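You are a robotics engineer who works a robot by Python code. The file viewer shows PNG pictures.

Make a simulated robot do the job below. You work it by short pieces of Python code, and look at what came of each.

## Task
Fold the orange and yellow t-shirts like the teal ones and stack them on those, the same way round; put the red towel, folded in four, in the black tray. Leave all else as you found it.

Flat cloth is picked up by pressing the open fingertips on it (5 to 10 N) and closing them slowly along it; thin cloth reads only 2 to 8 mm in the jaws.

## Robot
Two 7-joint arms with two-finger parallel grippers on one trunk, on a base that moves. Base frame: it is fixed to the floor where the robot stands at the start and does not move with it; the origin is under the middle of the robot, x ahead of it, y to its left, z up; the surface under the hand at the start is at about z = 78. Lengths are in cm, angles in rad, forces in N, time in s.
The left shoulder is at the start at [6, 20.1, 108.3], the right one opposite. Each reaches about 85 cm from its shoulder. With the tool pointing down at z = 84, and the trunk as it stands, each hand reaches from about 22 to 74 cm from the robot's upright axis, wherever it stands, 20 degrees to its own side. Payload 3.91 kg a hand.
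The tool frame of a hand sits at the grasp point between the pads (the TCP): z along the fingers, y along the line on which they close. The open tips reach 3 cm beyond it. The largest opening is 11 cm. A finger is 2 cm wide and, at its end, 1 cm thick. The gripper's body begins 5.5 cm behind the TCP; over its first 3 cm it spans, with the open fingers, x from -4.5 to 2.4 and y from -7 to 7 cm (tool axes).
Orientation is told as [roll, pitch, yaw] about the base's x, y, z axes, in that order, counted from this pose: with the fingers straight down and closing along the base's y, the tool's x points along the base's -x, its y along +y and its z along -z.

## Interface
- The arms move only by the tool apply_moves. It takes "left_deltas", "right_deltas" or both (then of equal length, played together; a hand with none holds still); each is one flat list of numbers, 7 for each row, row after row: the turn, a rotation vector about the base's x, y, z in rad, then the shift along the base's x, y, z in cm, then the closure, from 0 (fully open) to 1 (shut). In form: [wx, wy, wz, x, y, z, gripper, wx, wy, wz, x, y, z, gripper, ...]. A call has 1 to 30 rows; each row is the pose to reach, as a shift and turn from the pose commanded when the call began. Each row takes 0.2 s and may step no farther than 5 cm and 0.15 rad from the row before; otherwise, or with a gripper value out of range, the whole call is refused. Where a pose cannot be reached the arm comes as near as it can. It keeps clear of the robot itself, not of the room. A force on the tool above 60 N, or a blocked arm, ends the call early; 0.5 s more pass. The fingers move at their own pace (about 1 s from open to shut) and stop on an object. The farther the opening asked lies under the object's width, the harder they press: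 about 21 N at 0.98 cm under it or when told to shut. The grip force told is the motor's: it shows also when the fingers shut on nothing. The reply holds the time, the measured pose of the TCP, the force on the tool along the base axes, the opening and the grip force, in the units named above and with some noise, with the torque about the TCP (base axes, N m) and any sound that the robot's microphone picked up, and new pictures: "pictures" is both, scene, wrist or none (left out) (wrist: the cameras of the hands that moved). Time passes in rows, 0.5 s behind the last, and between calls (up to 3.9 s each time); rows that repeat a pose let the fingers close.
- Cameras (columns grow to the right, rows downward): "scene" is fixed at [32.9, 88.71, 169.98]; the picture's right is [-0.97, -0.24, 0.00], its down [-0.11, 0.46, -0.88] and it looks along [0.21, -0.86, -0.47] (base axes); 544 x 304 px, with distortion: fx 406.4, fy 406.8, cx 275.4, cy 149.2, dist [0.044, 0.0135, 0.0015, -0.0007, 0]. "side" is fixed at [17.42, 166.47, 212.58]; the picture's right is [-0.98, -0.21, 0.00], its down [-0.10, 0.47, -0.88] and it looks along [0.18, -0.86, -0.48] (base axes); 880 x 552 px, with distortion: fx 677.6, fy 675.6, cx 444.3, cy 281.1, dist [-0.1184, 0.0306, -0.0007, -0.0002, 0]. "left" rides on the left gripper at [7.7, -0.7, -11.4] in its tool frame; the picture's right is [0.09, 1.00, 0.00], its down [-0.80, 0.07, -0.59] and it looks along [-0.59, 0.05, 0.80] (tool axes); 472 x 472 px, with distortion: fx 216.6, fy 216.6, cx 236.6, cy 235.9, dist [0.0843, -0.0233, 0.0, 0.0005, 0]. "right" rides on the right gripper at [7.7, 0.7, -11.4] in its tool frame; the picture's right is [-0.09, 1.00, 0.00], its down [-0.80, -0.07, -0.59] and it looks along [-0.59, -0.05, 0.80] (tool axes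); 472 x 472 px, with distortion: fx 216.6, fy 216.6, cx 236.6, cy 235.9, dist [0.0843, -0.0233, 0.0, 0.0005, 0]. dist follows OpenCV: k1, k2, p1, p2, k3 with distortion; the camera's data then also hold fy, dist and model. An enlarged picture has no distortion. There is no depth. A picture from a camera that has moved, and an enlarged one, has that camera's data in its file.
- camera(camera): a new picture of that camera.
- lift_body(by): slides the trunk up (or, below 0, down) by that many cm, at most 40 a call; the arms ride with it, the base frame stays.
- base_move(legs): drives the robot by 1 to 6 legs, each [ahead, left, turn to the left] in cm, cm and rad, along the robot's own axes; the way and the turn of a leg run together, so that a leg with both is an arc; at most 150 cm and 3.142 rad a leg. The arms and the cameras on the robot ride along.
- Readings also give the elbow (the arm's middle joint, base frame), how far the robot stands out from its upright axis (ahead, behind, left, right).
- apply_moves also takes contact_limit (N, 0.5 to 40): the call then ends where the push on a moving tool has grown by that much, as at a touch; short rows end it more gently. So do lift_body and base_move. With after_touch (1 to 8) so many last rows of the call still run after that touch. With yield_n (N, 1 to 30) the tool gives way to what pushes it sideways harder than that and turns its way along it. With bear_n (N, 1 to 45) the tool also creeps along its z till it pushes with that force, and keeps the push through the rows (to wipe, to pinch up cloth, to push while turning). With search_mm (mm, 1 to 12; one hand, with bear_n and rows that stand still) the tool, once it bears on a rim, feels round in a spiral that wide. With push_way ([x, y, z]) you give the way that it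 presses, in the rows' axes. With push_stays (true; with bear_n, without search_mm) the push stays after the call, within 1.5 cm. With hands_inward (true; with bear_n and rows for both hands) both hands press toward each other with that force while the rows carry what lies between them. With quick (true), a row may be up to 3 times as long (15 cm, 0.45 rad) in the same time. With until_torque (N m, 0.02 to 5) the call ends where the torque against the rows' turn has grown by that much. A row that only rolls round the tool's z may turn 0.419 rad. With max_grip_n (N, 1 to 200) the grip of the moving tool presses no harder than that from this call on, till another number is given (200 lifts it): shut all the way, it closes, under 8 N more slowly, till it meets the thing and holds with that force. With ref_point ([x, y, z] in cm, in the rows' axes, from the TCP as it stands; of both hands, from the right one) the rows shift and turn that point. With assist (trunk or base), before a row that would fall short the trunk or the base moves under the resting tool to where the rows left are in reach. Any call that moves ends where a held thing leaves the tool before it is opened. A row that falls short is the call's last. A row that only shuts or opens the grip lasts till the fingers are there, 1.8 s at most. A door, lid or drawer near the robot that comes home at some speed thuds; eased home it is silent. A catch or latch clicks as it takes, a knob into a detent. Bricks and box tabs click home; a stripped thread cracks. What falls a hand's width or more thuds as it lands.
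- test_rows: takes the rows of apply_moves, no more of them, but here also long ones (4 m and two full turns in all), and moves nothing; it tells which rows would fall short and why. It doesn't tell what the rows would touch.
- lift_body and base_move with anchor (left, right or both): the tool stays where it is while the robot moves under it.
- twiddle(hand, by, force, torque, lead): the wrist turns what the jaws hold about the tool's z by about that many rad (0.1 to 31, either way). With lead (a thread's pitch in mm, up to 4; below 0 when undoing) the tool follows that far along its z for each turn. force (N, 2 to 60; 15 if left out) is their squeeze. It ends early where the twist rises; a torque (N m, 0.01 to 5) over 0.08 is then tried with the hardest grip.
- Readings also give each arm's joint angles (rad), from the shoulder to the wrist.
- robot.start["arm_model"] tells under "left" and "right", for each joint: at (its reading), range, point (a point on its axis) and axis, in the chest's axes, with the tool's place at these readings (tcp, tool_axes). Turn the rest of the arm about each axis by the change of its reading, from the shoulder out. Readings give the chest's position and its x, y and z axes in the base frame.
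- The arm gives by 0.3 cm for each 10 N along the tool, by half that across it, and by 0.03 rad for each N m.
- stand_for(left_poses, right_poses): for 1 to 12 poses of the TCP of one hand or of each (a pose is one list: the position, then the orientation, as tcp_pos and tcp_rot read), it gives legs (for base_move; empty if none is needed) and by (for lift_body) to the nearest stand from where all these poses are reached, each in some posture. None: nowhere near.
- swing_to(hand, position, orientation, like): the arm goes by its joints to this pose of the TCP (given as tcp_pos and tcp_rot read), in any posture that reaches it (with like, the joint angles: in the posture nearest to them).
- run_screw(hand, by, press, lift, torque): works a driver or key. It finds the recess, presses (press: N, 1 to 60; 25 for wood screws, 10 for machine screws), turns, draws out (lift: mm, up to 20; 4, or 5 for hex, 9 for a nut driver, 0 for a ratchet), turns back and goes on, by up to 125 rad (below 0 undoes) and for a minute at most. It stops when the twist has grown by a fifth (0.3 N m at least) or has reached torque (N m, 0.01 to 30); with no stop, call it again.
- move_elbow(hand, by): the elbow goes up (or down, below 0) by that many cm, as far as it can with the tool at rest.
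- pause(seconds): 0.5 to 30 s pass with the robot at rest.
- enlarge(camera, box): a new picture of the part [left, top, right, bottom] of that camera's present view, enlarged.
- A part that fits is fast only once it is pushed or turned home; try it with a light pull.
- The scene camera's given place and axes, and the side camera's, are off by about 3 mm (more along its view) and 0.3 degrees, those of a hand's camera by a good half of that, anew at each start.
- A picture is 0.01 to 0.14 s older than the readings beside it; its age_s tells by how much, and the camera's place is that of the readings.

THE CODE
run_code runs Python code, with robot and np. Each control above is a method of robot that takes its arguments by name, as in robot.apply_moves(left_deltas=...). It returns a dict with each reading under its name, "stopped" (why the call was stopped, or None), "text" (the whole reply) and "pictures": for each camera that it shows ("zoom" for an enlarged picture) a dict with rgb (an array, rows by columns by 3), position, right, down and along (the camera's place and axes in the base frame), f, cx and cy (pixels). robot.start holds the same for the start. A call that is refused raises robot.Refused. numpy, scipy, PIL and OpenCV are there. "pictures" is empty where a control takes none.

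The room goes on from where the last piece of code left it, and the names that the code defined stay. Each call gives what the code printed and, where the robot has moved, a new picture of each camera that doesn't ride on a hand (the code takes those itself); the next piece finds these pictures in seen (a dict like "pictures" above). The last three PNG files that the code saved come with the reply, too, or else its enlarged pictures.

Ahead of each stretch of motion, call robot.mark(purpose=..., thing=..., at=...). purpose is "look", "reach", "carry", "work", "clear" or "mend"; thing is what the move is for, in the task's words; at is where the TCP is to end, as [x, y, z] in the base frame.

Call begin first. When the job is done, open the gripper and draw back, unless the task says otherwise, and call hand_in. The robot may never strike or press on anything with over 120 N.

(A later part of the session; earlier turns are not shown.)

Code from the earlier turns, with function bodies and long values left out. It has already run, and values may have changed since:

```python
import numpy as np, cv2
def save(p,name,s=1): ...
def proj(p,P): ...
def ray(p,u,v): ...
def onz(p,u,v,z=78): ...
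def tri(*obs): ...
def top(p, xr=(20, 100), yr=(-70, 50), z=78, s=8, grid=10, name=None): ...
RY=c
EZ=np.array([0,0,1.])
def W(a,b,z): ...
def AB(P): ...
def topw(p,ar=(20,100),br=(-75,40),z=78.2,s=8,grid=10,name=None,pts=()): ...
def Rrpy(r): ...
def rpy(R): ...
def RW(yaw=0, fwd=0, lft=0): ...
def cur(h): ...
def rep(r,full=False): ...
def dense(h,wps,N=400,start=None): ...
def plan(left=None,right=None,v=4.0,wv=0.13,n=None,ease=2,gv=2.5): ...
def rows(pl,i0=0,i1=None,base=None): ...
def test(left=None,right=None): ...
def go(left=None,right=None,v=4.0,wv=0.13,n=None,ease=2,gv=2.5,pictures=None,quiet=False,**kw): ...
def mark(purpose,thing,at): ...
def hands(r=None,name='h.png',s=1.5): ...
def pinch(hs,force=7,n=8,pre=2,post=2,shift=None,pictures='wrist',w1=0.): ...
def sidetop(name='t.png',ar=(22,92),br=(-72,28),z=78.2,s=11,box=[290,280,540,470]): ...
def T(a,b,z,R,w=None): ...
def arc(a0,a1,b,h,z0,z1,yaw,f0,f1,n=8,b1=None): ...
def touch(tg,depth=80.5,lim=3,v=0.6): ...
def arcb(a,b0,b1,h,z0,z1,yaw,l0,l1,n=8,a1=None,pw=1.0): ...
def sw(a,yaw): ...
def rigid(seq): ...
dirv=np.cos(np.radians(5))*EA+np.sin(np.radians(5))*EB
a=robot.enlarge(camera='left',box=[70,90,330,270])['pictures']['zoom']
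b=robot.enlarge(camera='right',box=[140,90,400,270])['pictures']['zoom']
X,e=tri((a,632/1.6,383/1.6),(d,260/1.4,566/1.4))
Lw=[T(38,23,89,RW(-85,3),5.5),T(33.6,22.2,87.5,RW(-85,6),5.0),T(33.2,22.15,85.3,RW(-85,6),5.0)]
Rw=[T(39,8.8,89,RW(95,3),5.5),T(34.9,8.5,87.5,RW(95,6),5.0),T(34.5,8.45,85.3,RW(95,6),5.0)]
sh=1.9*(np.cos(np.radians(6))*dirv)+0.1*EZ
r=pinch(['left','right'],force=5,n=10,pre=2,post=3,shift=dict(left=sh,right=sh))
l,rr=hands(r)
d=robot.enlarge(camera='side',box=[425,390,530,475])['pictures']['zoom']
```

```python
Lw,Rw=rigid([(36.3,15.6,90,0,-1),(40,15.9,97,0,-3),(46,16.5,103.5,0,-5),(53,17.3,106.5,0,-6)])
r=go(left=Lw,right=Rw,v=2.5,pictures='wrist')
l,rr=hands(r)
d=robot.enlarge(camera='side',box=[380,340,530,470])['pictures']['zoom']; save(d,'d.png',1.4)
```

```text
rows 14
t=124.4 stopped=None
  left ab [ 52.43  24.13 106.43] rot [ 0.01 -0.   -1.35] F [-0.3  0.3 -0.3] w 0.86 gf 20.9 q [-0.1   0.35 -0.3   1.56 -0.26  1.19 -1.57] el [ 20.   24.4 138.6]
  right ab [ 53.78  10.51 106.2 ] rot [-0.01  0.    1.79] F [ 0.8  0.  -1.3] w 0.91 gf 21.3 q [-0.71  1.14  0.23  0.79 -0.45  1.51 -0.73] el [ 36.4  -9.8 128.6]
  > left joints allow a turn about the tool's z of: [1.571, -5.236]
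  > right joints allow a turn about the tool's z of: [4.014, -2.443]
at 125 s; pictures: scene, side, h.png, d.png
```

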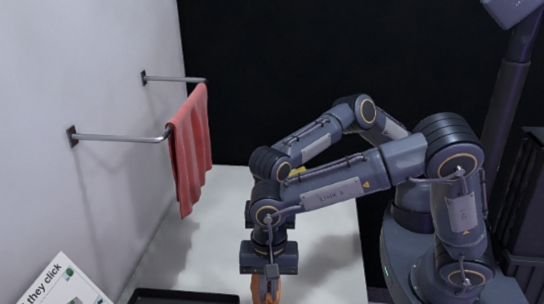

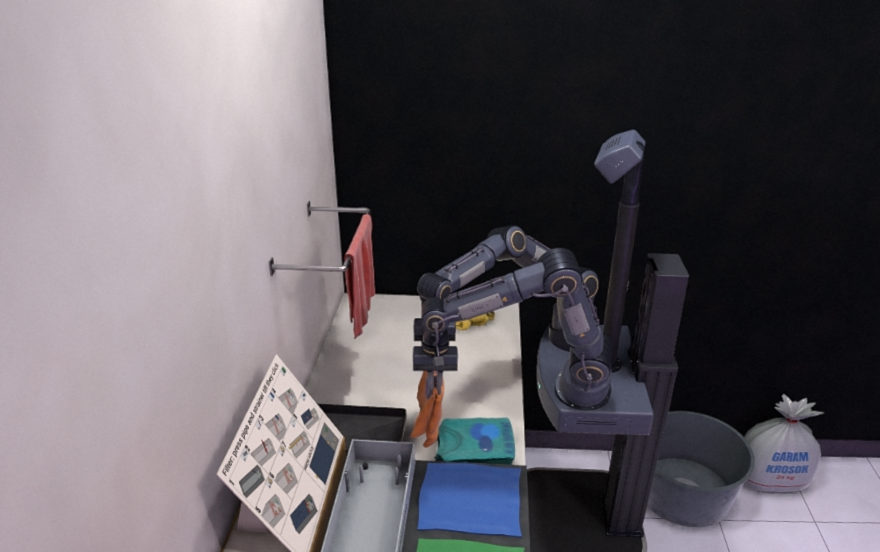

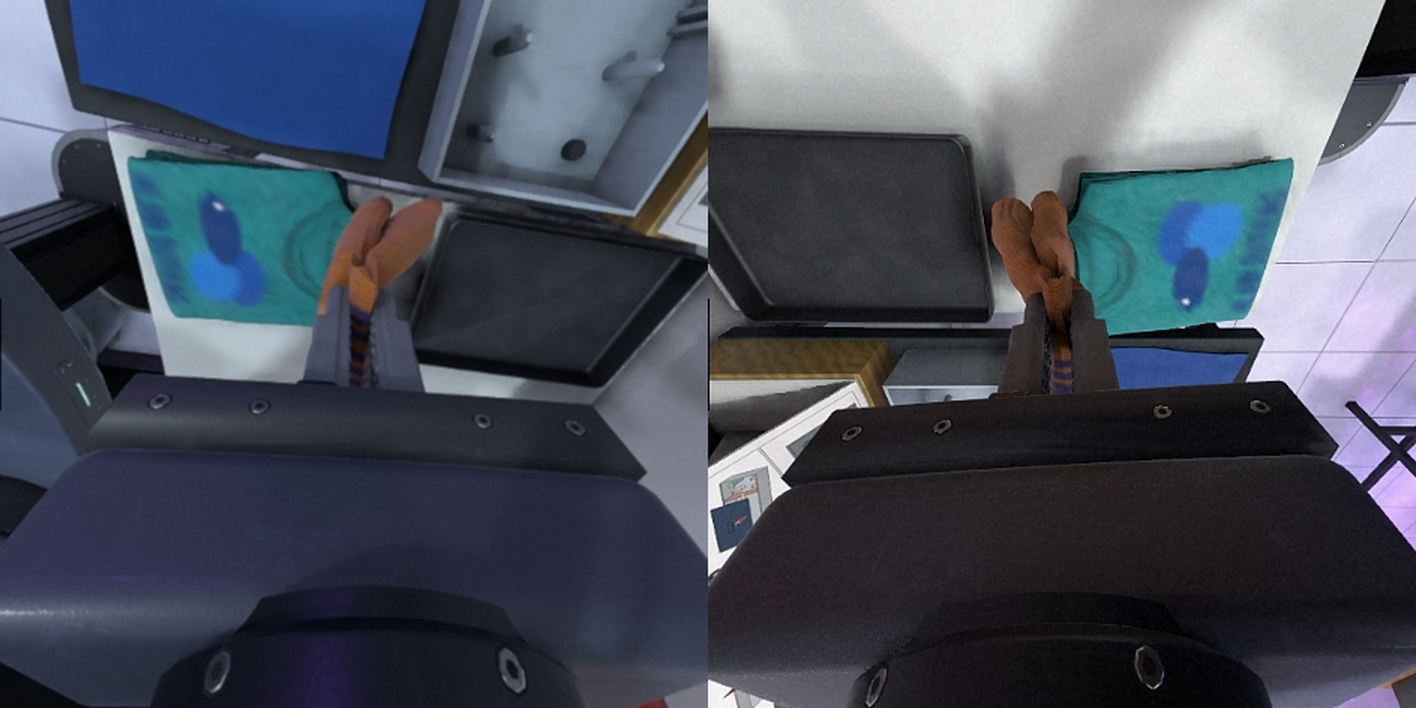

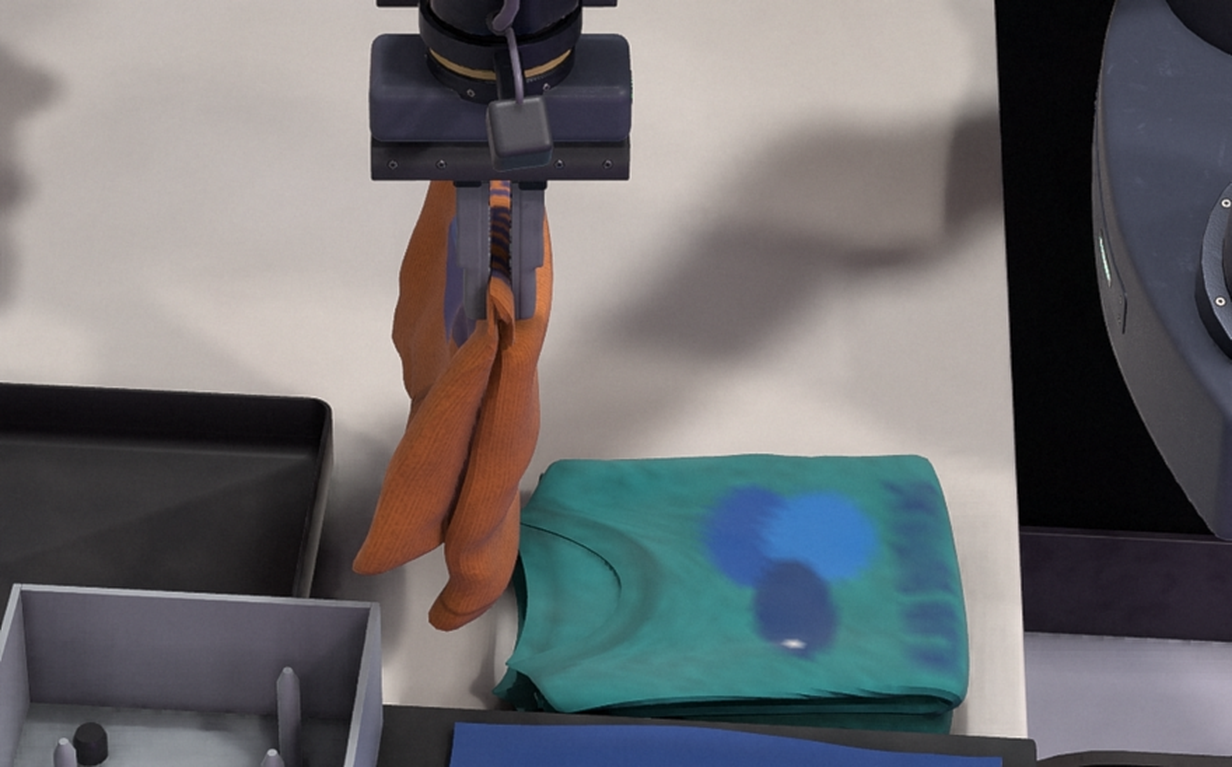

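```python
Lw,Rw=rigid([(51,17.5,104,0,0),(48,17.3,101.5,0,0),(43.5,16.9,97,0,3),(38.7,16.45,92,0,7),(35.8,16.25,88.6,0,11),(34.7,16.2,87.2,0,12)])
test(left=Lw,right=Rw)
r=go(left=Lw,right=Rw,v=1.8,pictures='wrist')
l,rr=hands(r)
d=robot.enlarge(camera='side',box=[425,390,530,475])['pictures']['zoom']; save(d,'d.png',1.4)
save(np.hstack([topw(l,ar=(24,58),br=(2,32),z=84,s=16,grid=2),topw(rr,ar=(24,58),br=(2,32),z=84,s=16,grid=2),topw(d,ar=(24,58),br=(2,32),z=84,s=16,grid=2)]),'t.png')
```

```text
every row is in reach
rows 17
t=129.0 stopped=None
  left ab [33.93 22.97 87.19] rot [ 0.21 -0.02 -1.35] F [ 0.3 -0.1  0.2] w 0.86 gf 20.4 q [ 0.    0.37 -0.59  2.48 -0.61 -0.02 -1.43] el [ 20.4  25.6 138. ]
  right ab [35.35  9.39 87.22] rot [-0.21  0.02  1.79] F [ 0.8  0.1 -0.8] w 0.9 gf 20.7 q [-1.04  1.09  0.03  1.72 -0.67  0.65 -0.04] el [ 27.7  -5.9 131.9]
  > left joints allow a turn about the tool's z of: [2.443, -6.283]
  > right joints allow a turn about the tool's z of: [4.014, -3.316]
at 129 s; pictures: scene, side, h.png, d.png, t.png
```

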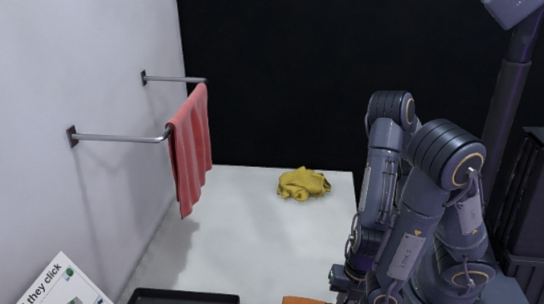

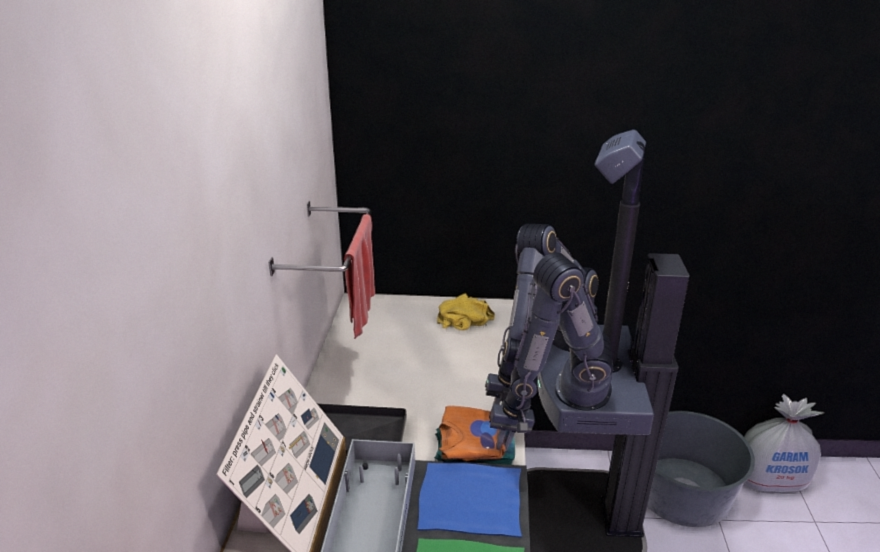

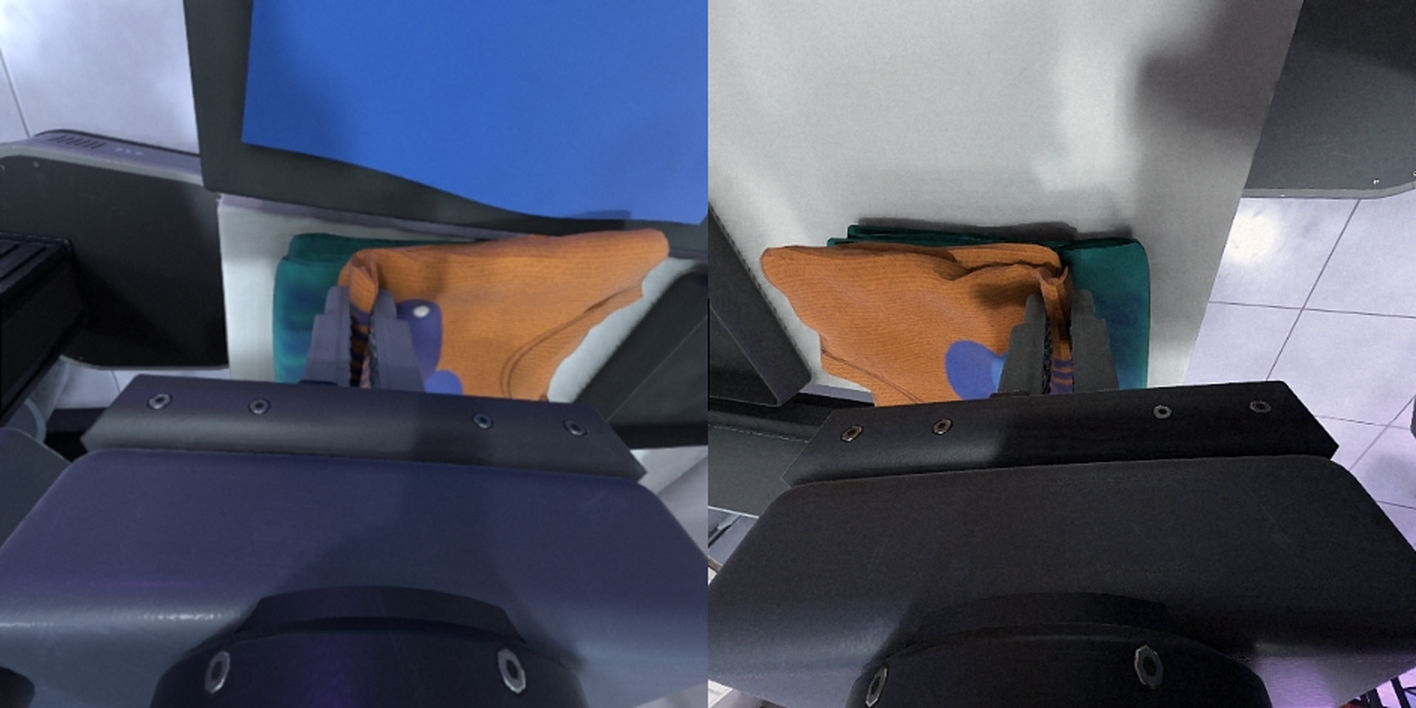

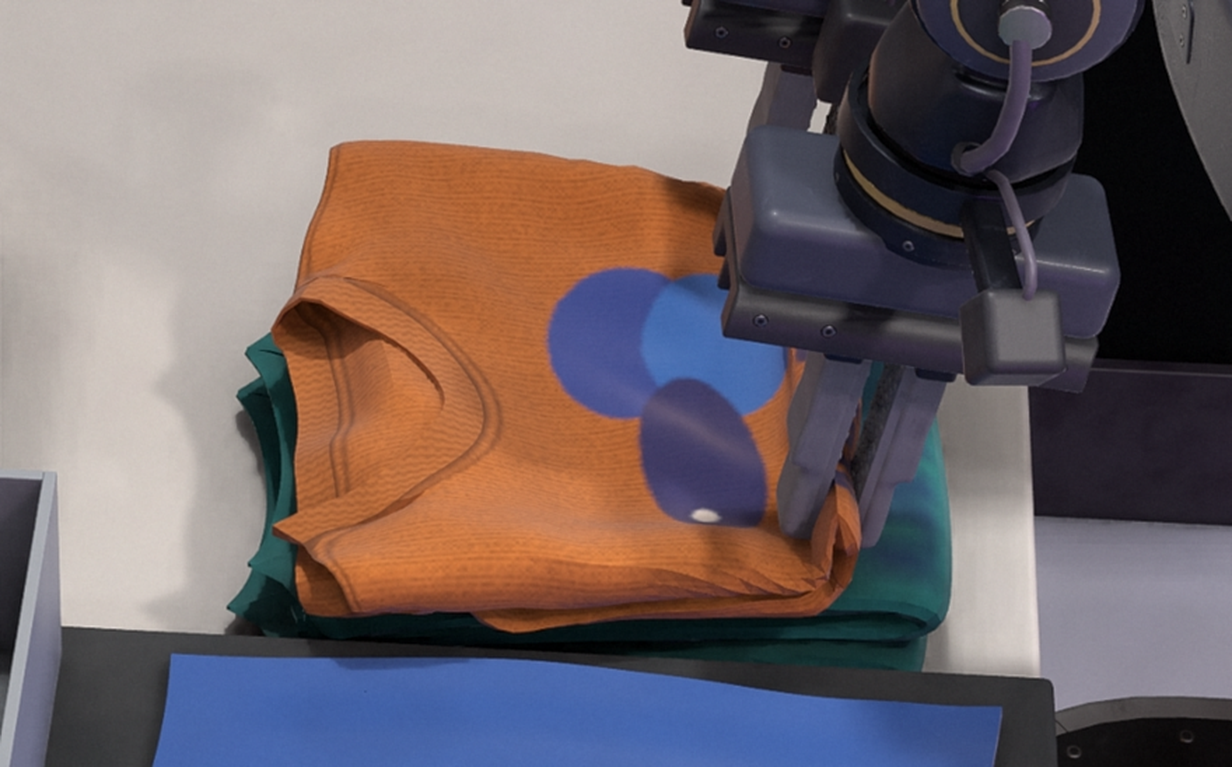

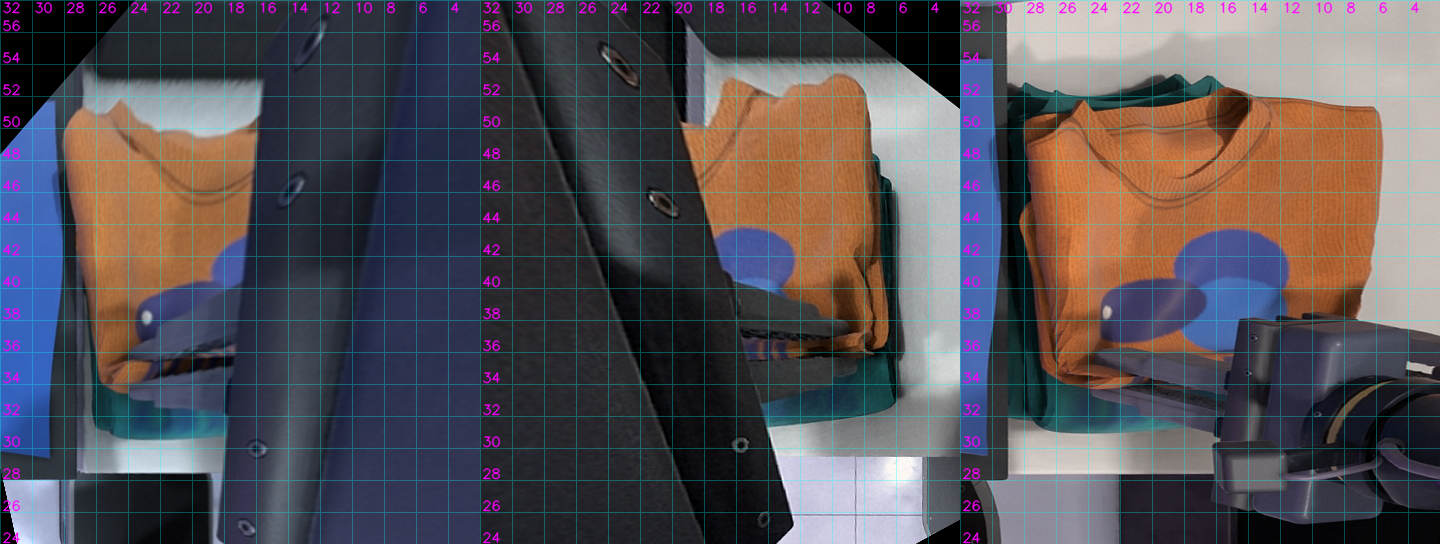

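```python
def sw(a,b,yaw): return [T(a-0.9,b-0.08,84.3,RW(yaw,9),2.8),T(a-2.4,b-0.2,83.95,RW(yaw,3)),T(a-4.6,b-0.4,83.8,RW(yaw,0)),T(a-5.0,b-0.4,86,RW(yaw,0)),T(a-1,b-0.4,92,RW(yaw,0),4)]
Lw=sw(34.55,23.0,-85); Rw=sw(35.95,9.4,95)
test(left=Lw,right=Rw)
mark('clear','orange t-shirt',Lw[-1][0])
r=go(left=Lw,right=Rw,v=1.6,gv=0.7,ease=1,pictures='wrist')
l,rr=hands(r)
d=robot.enlarge(camera='side',box=[425,390,530,475])['pictures']['zoom']; save(d,'d.png',1.4)
save(np.hstack([topw(l,ar=(24,58),br=(2,32),z=84.5,s=16,grid=2),topw(rr,ar=(24,58),br=(2,32),z=84.5,s=16,grid=2),topw(d,ar=(24,58),br=(2,32),z=84.5,s=16,grid=2)]),'t.png')
```

```text
every row is in reach
rows 14
t=132.5 stopped=None
  left ab [33.57 22.62 95.02] rot [ 0.    0.   -1.35] F [ 0.   0.3 -0.1] w 3.98 gf 0.0 q [-0.16  0.08 -0.51  2.34 -0.48  0.67 -1.46] el [ 11.   24.6 140.2]
  right ab [34.93  8.93 95.02] rot [-0.   -0.01  1.79] F [ 0.6  0.5 -0.3] w 3.92 gf 0.1 q [-0.84  0.95  0.25  1.64 -0.48  0.94 -0.28] el [ 31.7 -11.9 133.9]
  > left joints allow a turn about the tool's z of: [1.571, -5.76]
  > right joints allow a turn about the tool's z of: [4.189, -3.142]
at 132 s; pictures: scene, side, h.png, d.png, t.png
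```

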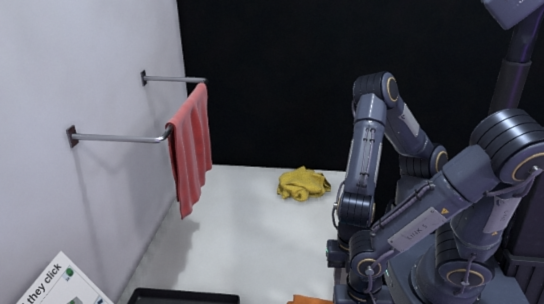

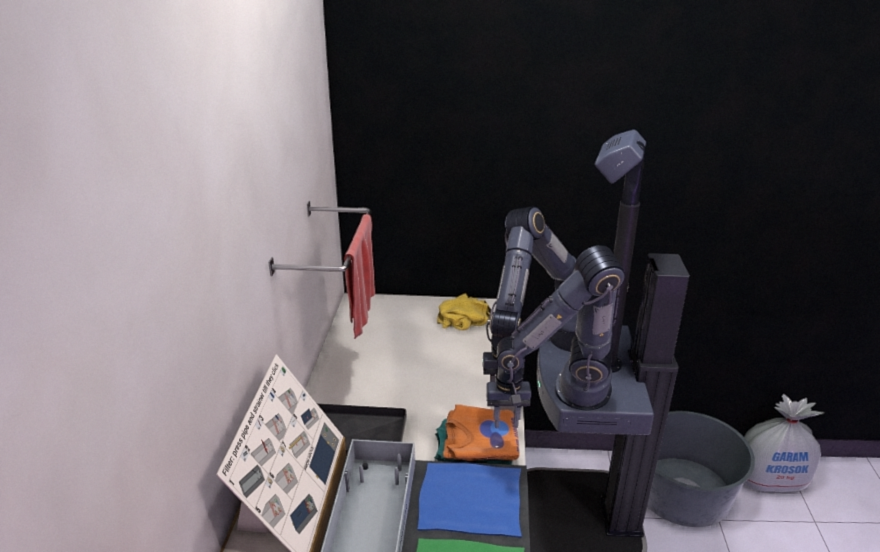

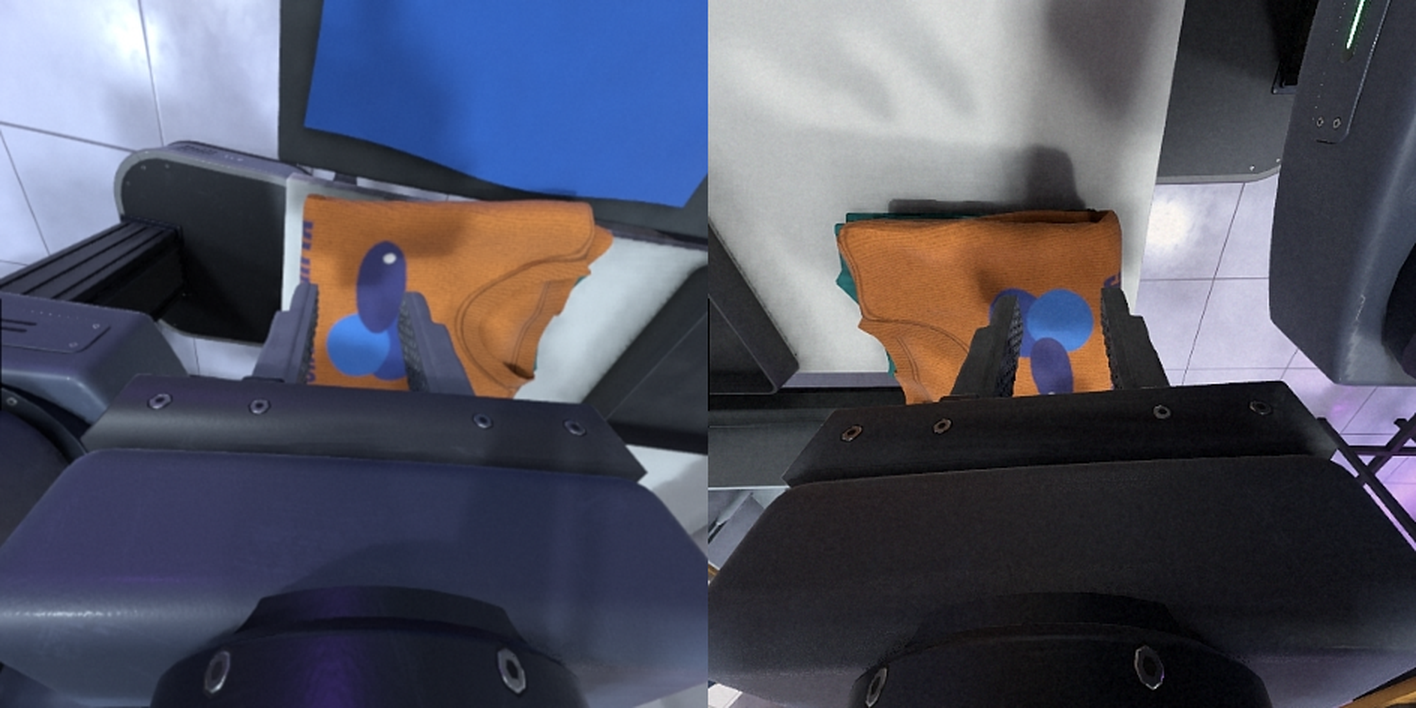

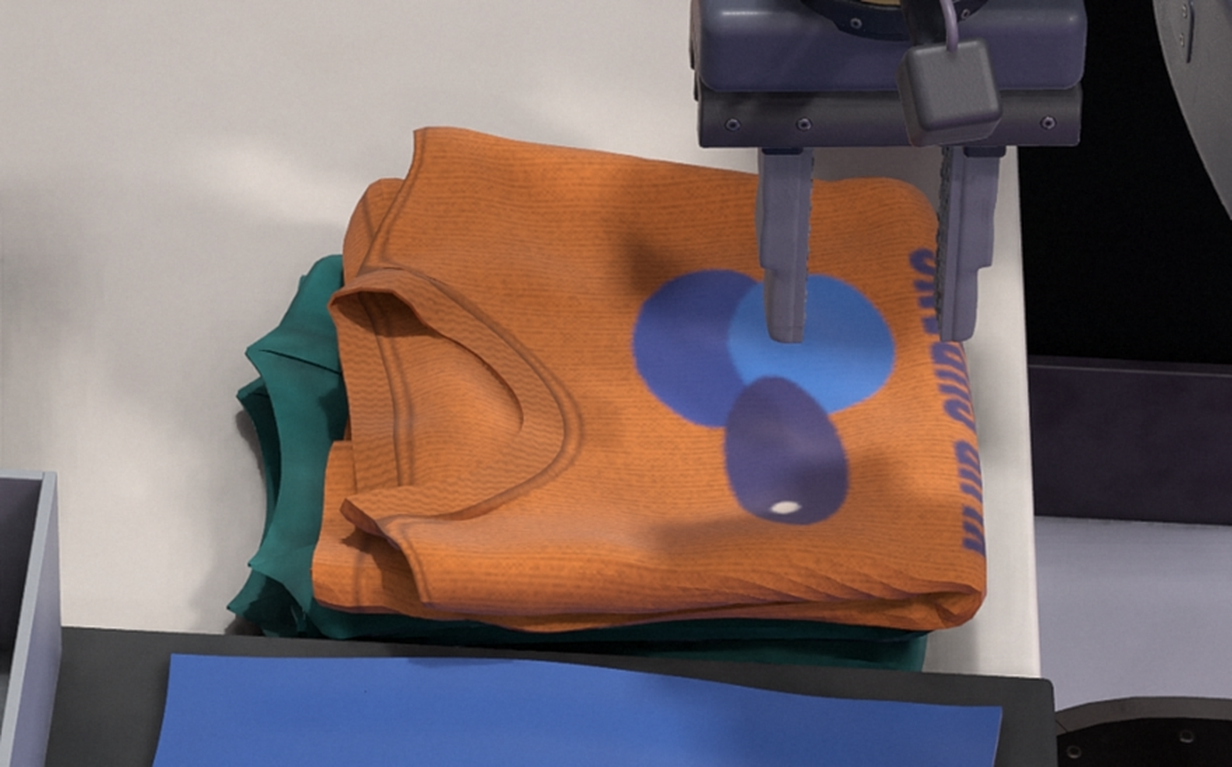

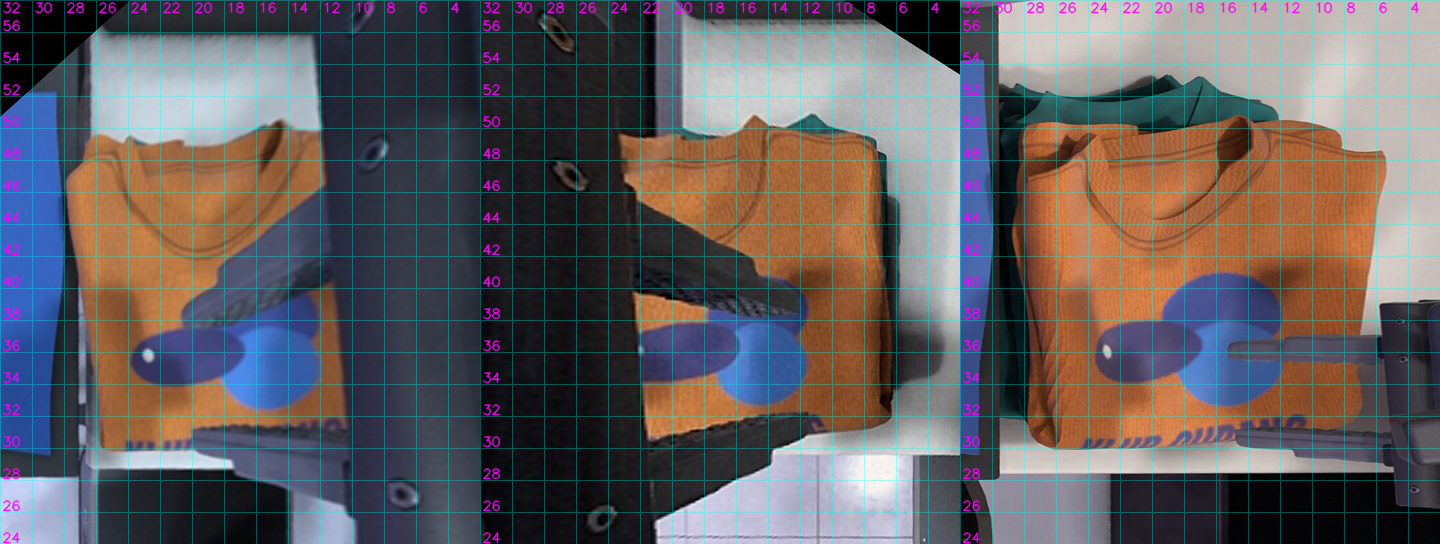

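```python
X,e=tri((rr,845/1.5-472,226/1.5),(d,418/1.4,129/1.4)); print('sh R',AB(X),e)
X,e=tri((l,390/1.5,258/1.5),(d,786/1.4,507/1.4)); print('dot',AB(X),e)
SY=robot.enlarge(camera='scene',box=[262,155,346,210])['pictures']['zoom']; save(SY,'a.png',2)
ZY=robot.enlarge(camera='side',box=[420,282,510,340])['pictures']['zoom']; save(ZY,'b.png',1.3)
save(np.hstack([topw(RY,ar=(34,64),br=(-72,-42),z=81,s=22,grid=5),topw(ZY,ar=(34,64),br=(-72,-42),z=81,s=22,grid=5)]),'t.png')
```

```text
sh R [48.21  7.09 85.61] [0.17088343322199764, 0.17088343322201194]
dot [35.95 22.7  84.38] [0.044165884157211746, 0.04416588415721896]
at 132 s; pictures: a.png, b.png, t.png
```

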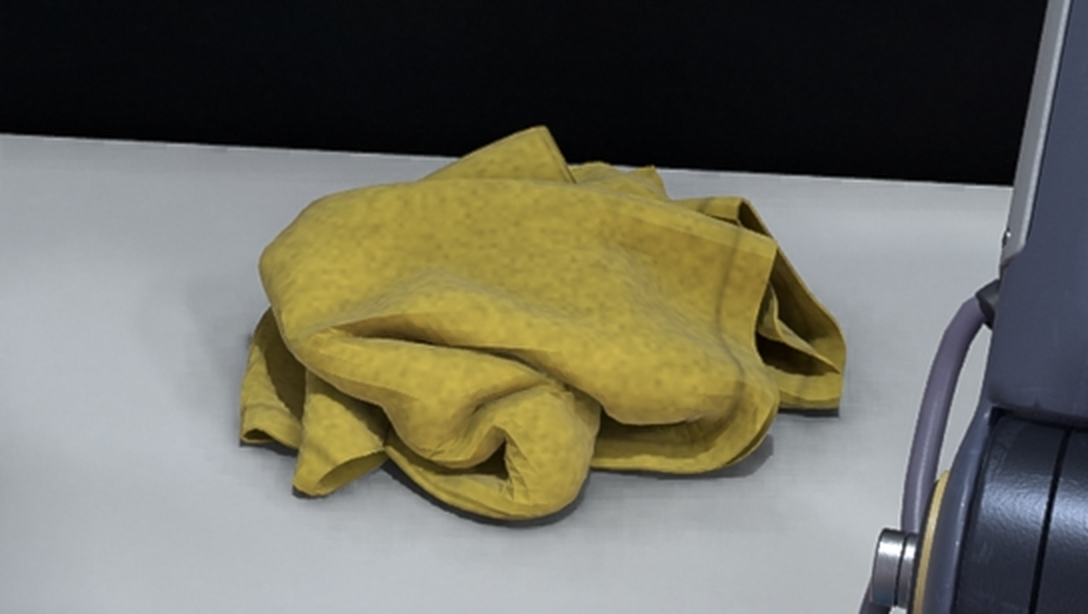

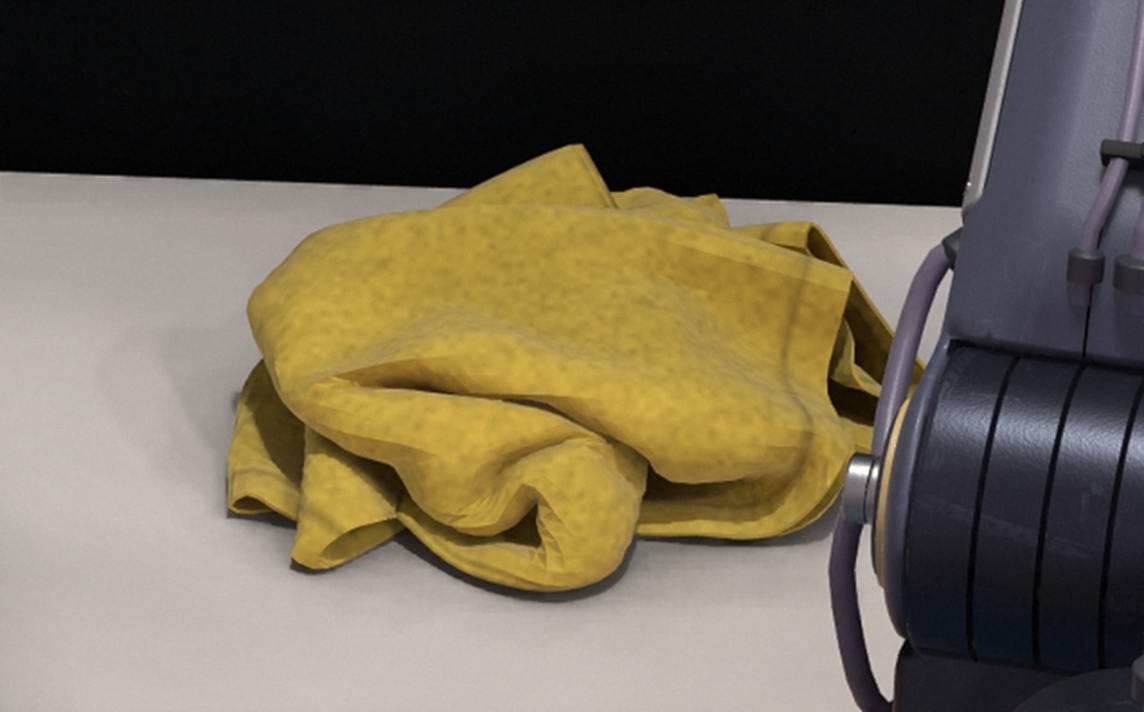

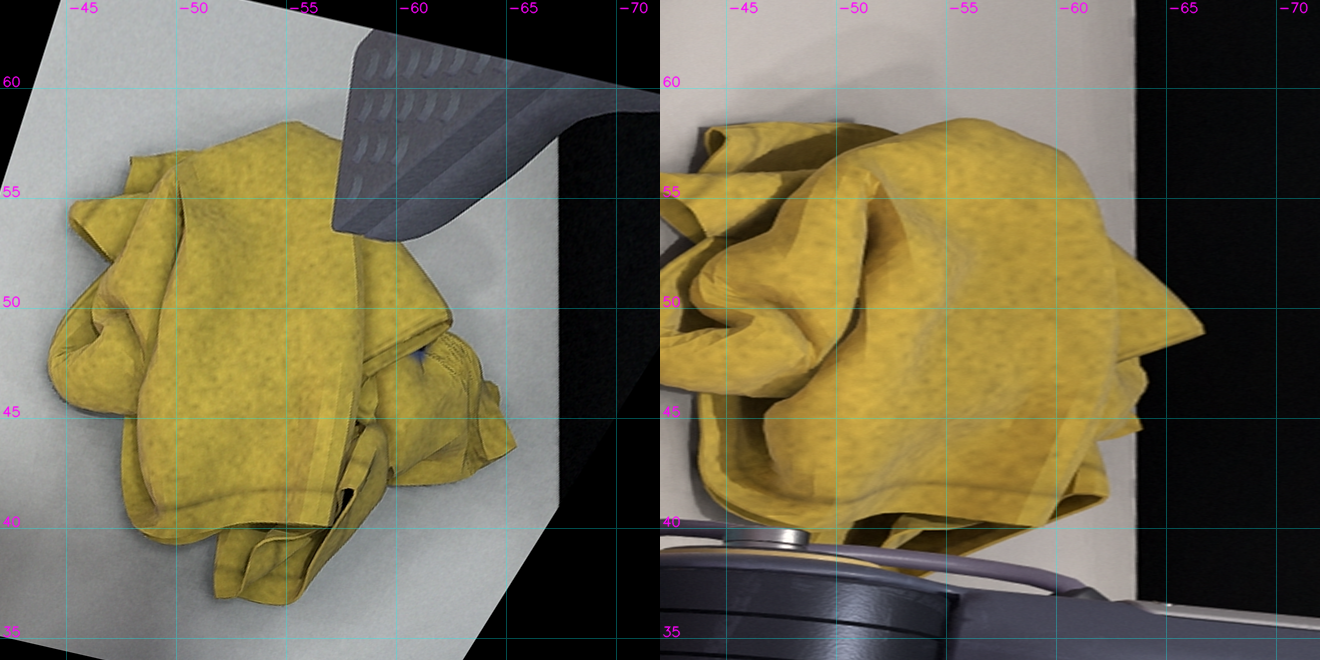

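```python
Rw=[T(38,-5,96,RW(80),4),T(40,-35,97,RW(35),4),T(38,-54,94,RW(0),4)]
Lw=[T(36,18,96,RW(-80),4),T(40,8,98,RW(-70),4),T(42,0,99,RW(-60),4)]
test(right=Rw)
mark('reach','yellow t-shirt',Rw[-1][0])
r=go(right=Rw,v=4.6,pictures='wrist')
rr=r['pictures']['right']; save(rr,'h.png',2)
RY2=robot.enlarge(camera='right',box=[120,70,350,270])['pictures']['zoom']; save(RY2,'a.png',2.2)
```

```text
every row is in reach
rows 17
t=137.1 stopped=None
  left ab [33.56 22.5  95.09] rot [ 0.    0.   -1.35] F [-0.1  0.3 -0.2] w 3.98 gf 0.1 q [-0.16  0.08 -0.51  2.34 -0.48  0.67 -1.46] el [ 11.   24.6 140.2]
  right ab [ 38.08 -53.9   97.01] rot [0.   0.01 0.14] F [ 0.9 -0.1 -0.9] w 3.92 gf 0.1 q [ 0.26  0.22 -0.46  1.9  -0.23  0.83 -0.56] el [ 24.1 -38.7 138.7]
  > right joints allow a turn about the tool's z of: [4.712, -2.618]
at 137 s; pictures: scene, side, h.png, a.png
```

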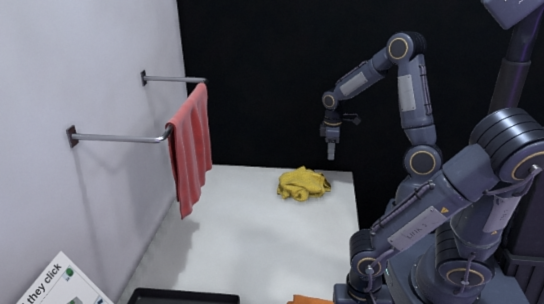

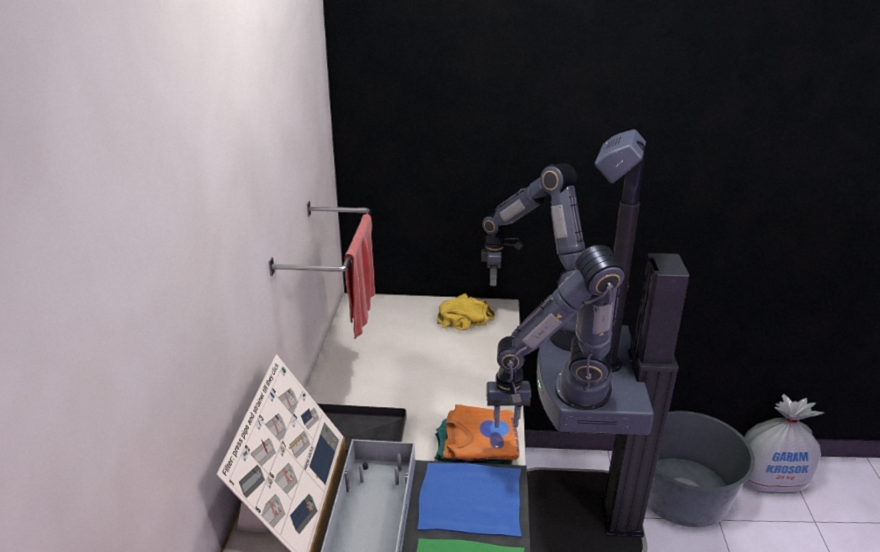

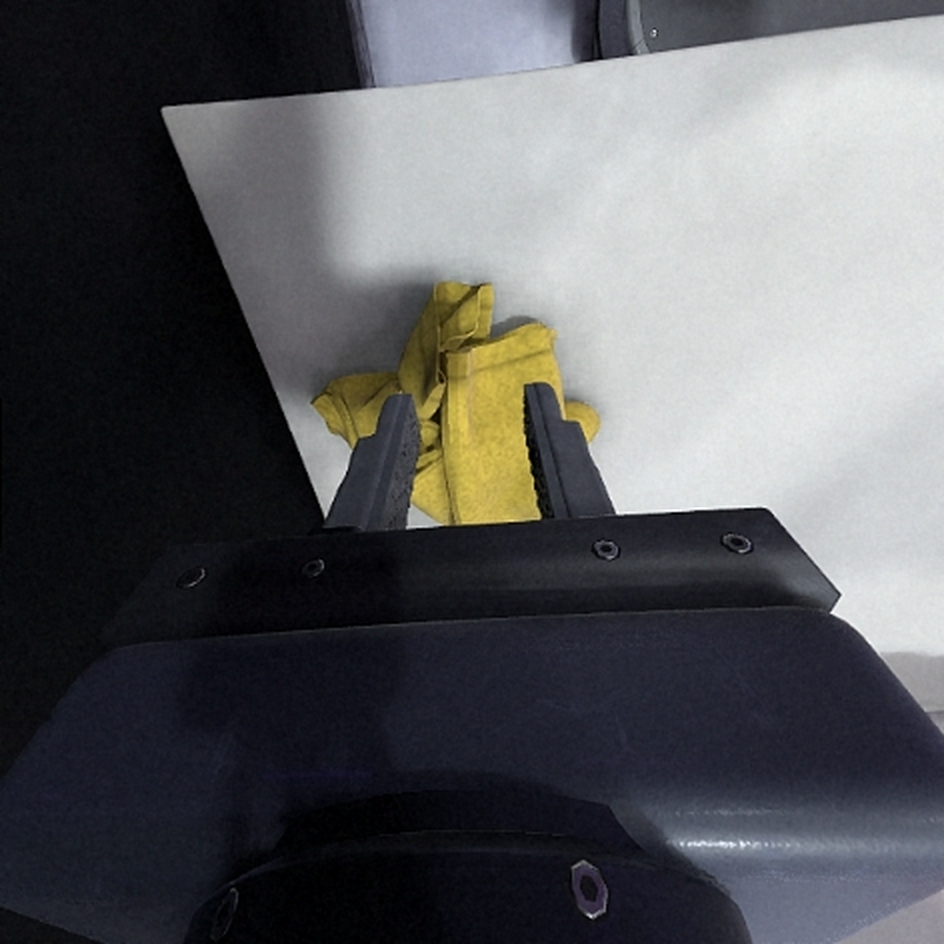

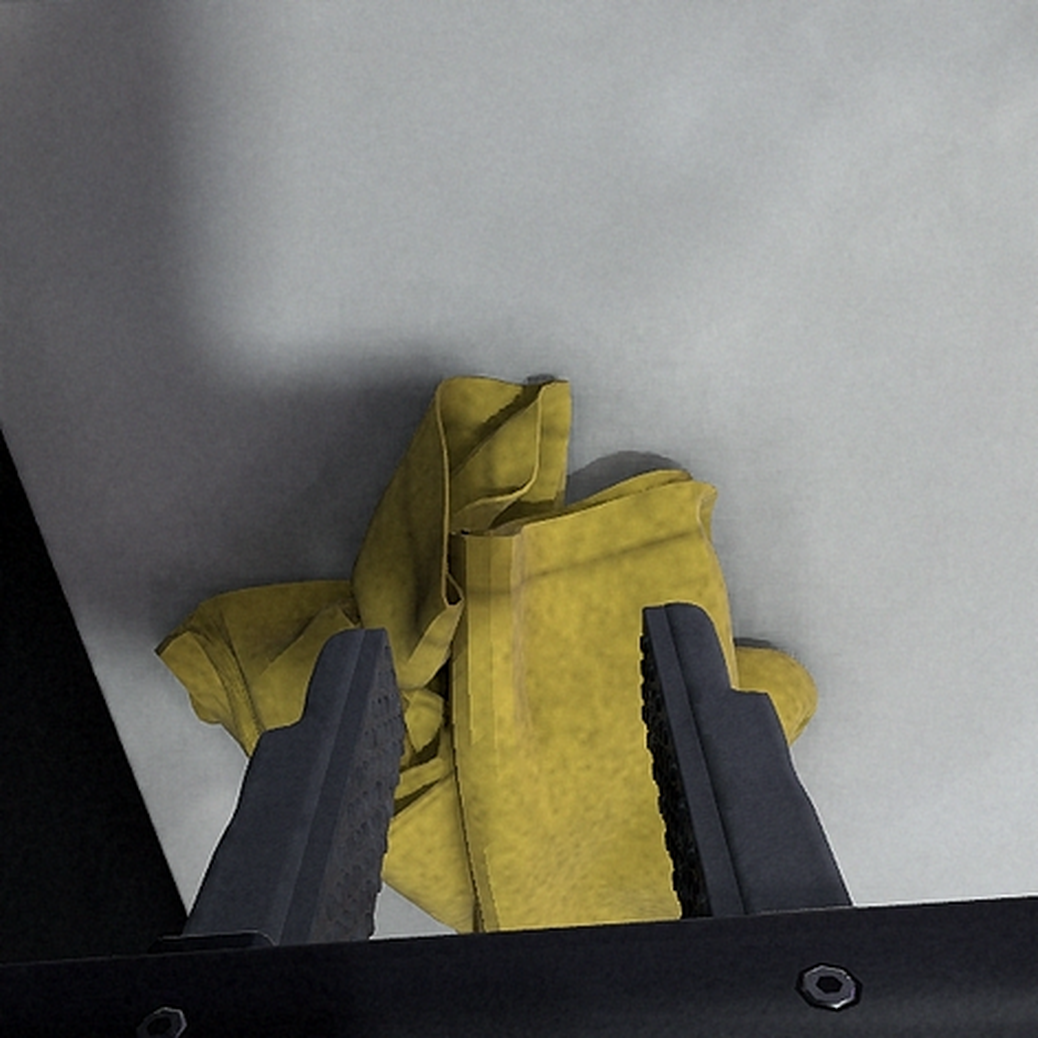

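```python
RY3=robot.enlarge(camera='right',box=[195,132,285,222])['pictures']['zoom']; save(RY3,'a.png',2.2)
ZY=robot.enlarge(camera='side',box=[455,288,505,332])['pictures']['zoom']; save(ZY,'b.png',1.3)
SY=robot.enlarge(camera='scene',box=[296,160,338,202])['pictures']['zoom']; save(SY,'c.png',2)
```

```text
at 137 s; pictures: a.png, b.png, c.png
```

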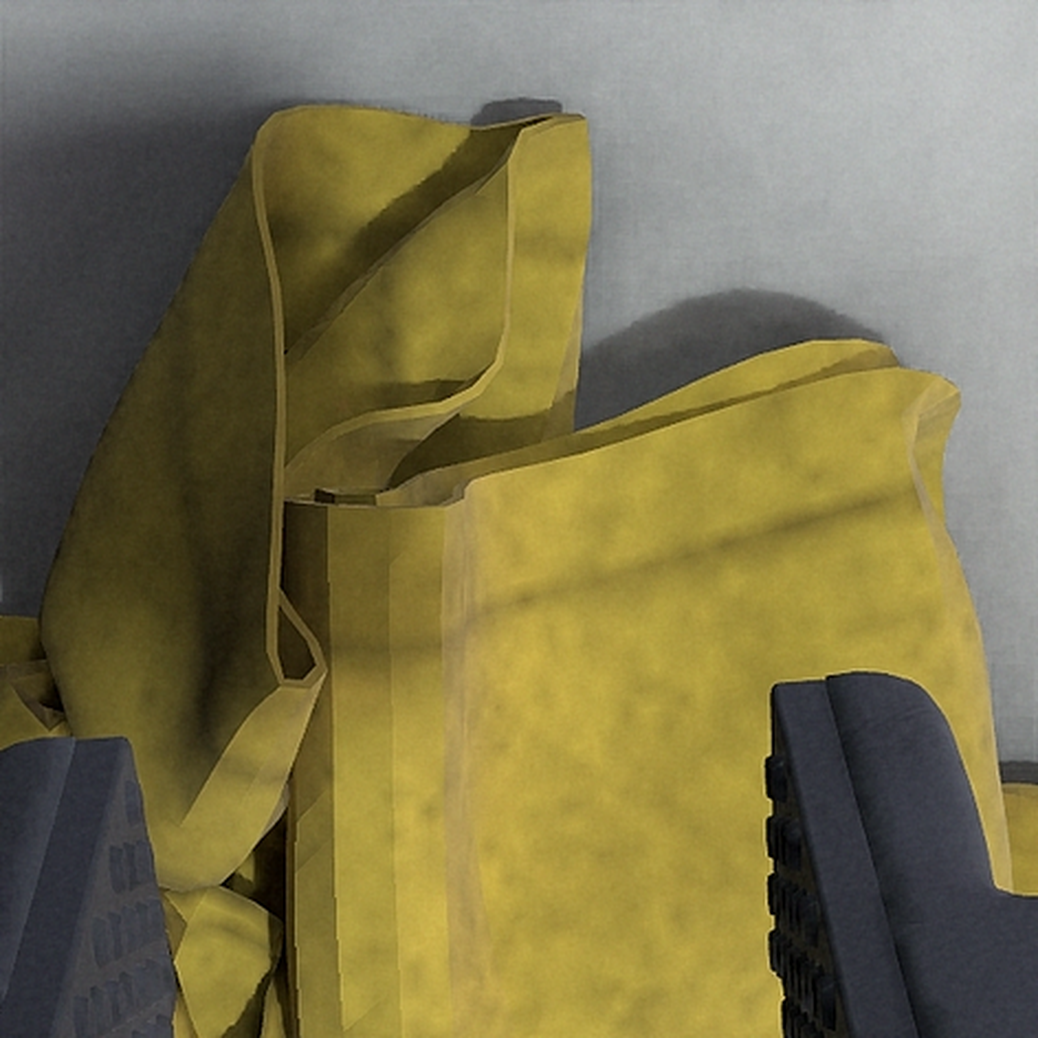

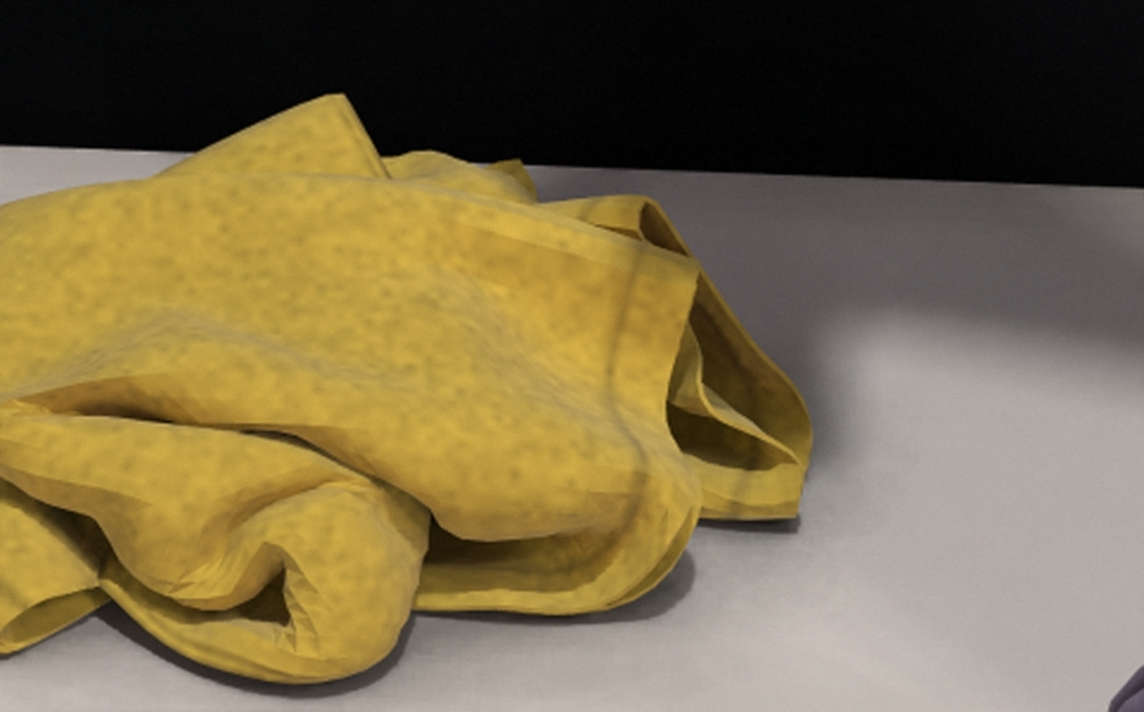

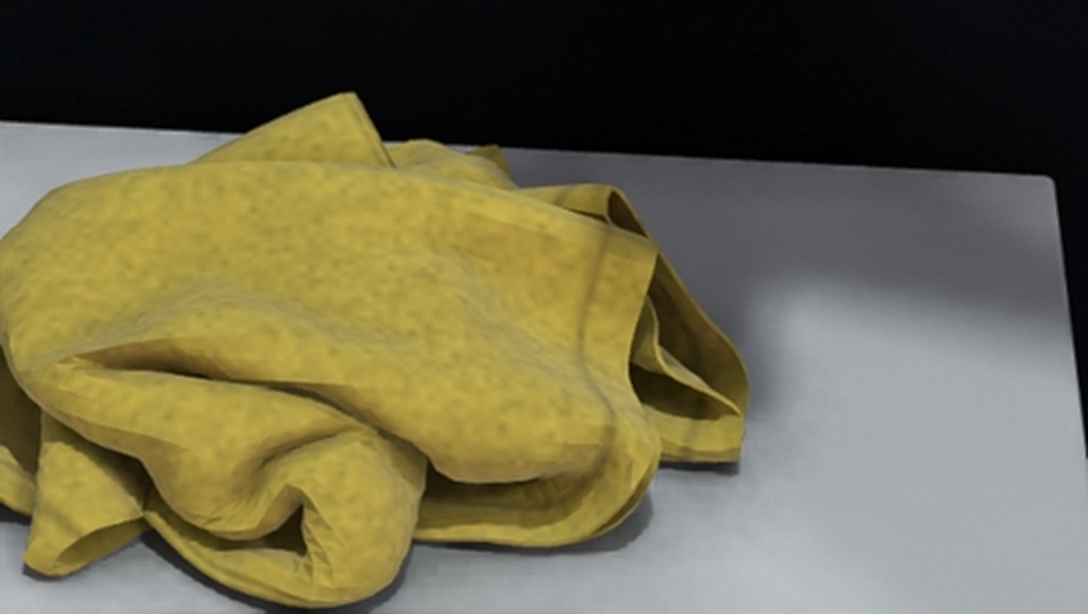

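```python
def T3(nm,*o):
    X,e=tri(*o); print(nm,AB(X),np.array(e)); return X
T3('ridge',(RY3,390/2.2,505/2.2),(ZY,697/1.3,265/1.3),(SY,657/2,252/2))
T3('ridge RY',(RY3,300/2.2,503/2.2),(RY,152,153))
T3('small loop',(RY3,290/2.2,680/2.2),(ZY,645/1.3,203/1.3),(SY,612/2,190/2))
T3('low corner',(RY3,585/2.2,118/2.2),(ZY,797/1.3,516/1.3),(SY,740/2,460/2))
T3('outer bend',(RY3,265/2.2,130/2.2),(ZY,810/1.3,440/1.3),(SY,746/2,385/2))
T3('hem bend',(RY3,955/2.2,390/2.2),(ZY,690/1.3,545/1.3),(SY,648/2,485/2))
T3('hem mid',(RY3,480/2.2,482/2.2),(ZY,668/1.3,400/1.3),(SY,630/2,365/2))
T3('point',(RY,141,312),(ZY,343/1.3,95/1.3),(SY,352/2,94/2))
```

```text
ridge [ 39.85 -54.92  83.74] [0.07 0.31 0.27]
ridge RY [ 39.81 -55.84  83.13] [0.09 0.09]
small loop [ 41.13 -56.04  84.82] [0.03 0.36 0.35]
low corner [ 37.38 -52.59  78.62] [0.06 0.35 0.37]
outer bend [ 37.16 -56.17  78.61] [0.09 0.41 0.43]
hem bend [ 39.99 -48.63  80.3 ] [0.28 0.36 0.4 ]
hem mid [ 40.52 -54.02  80.69] [0.21 0.27 0.36]
point [ 48.25 -60.28  84.86] [0.29 0.37 0.33]
at 137 s; pictures: none, as the robot has not moved
```

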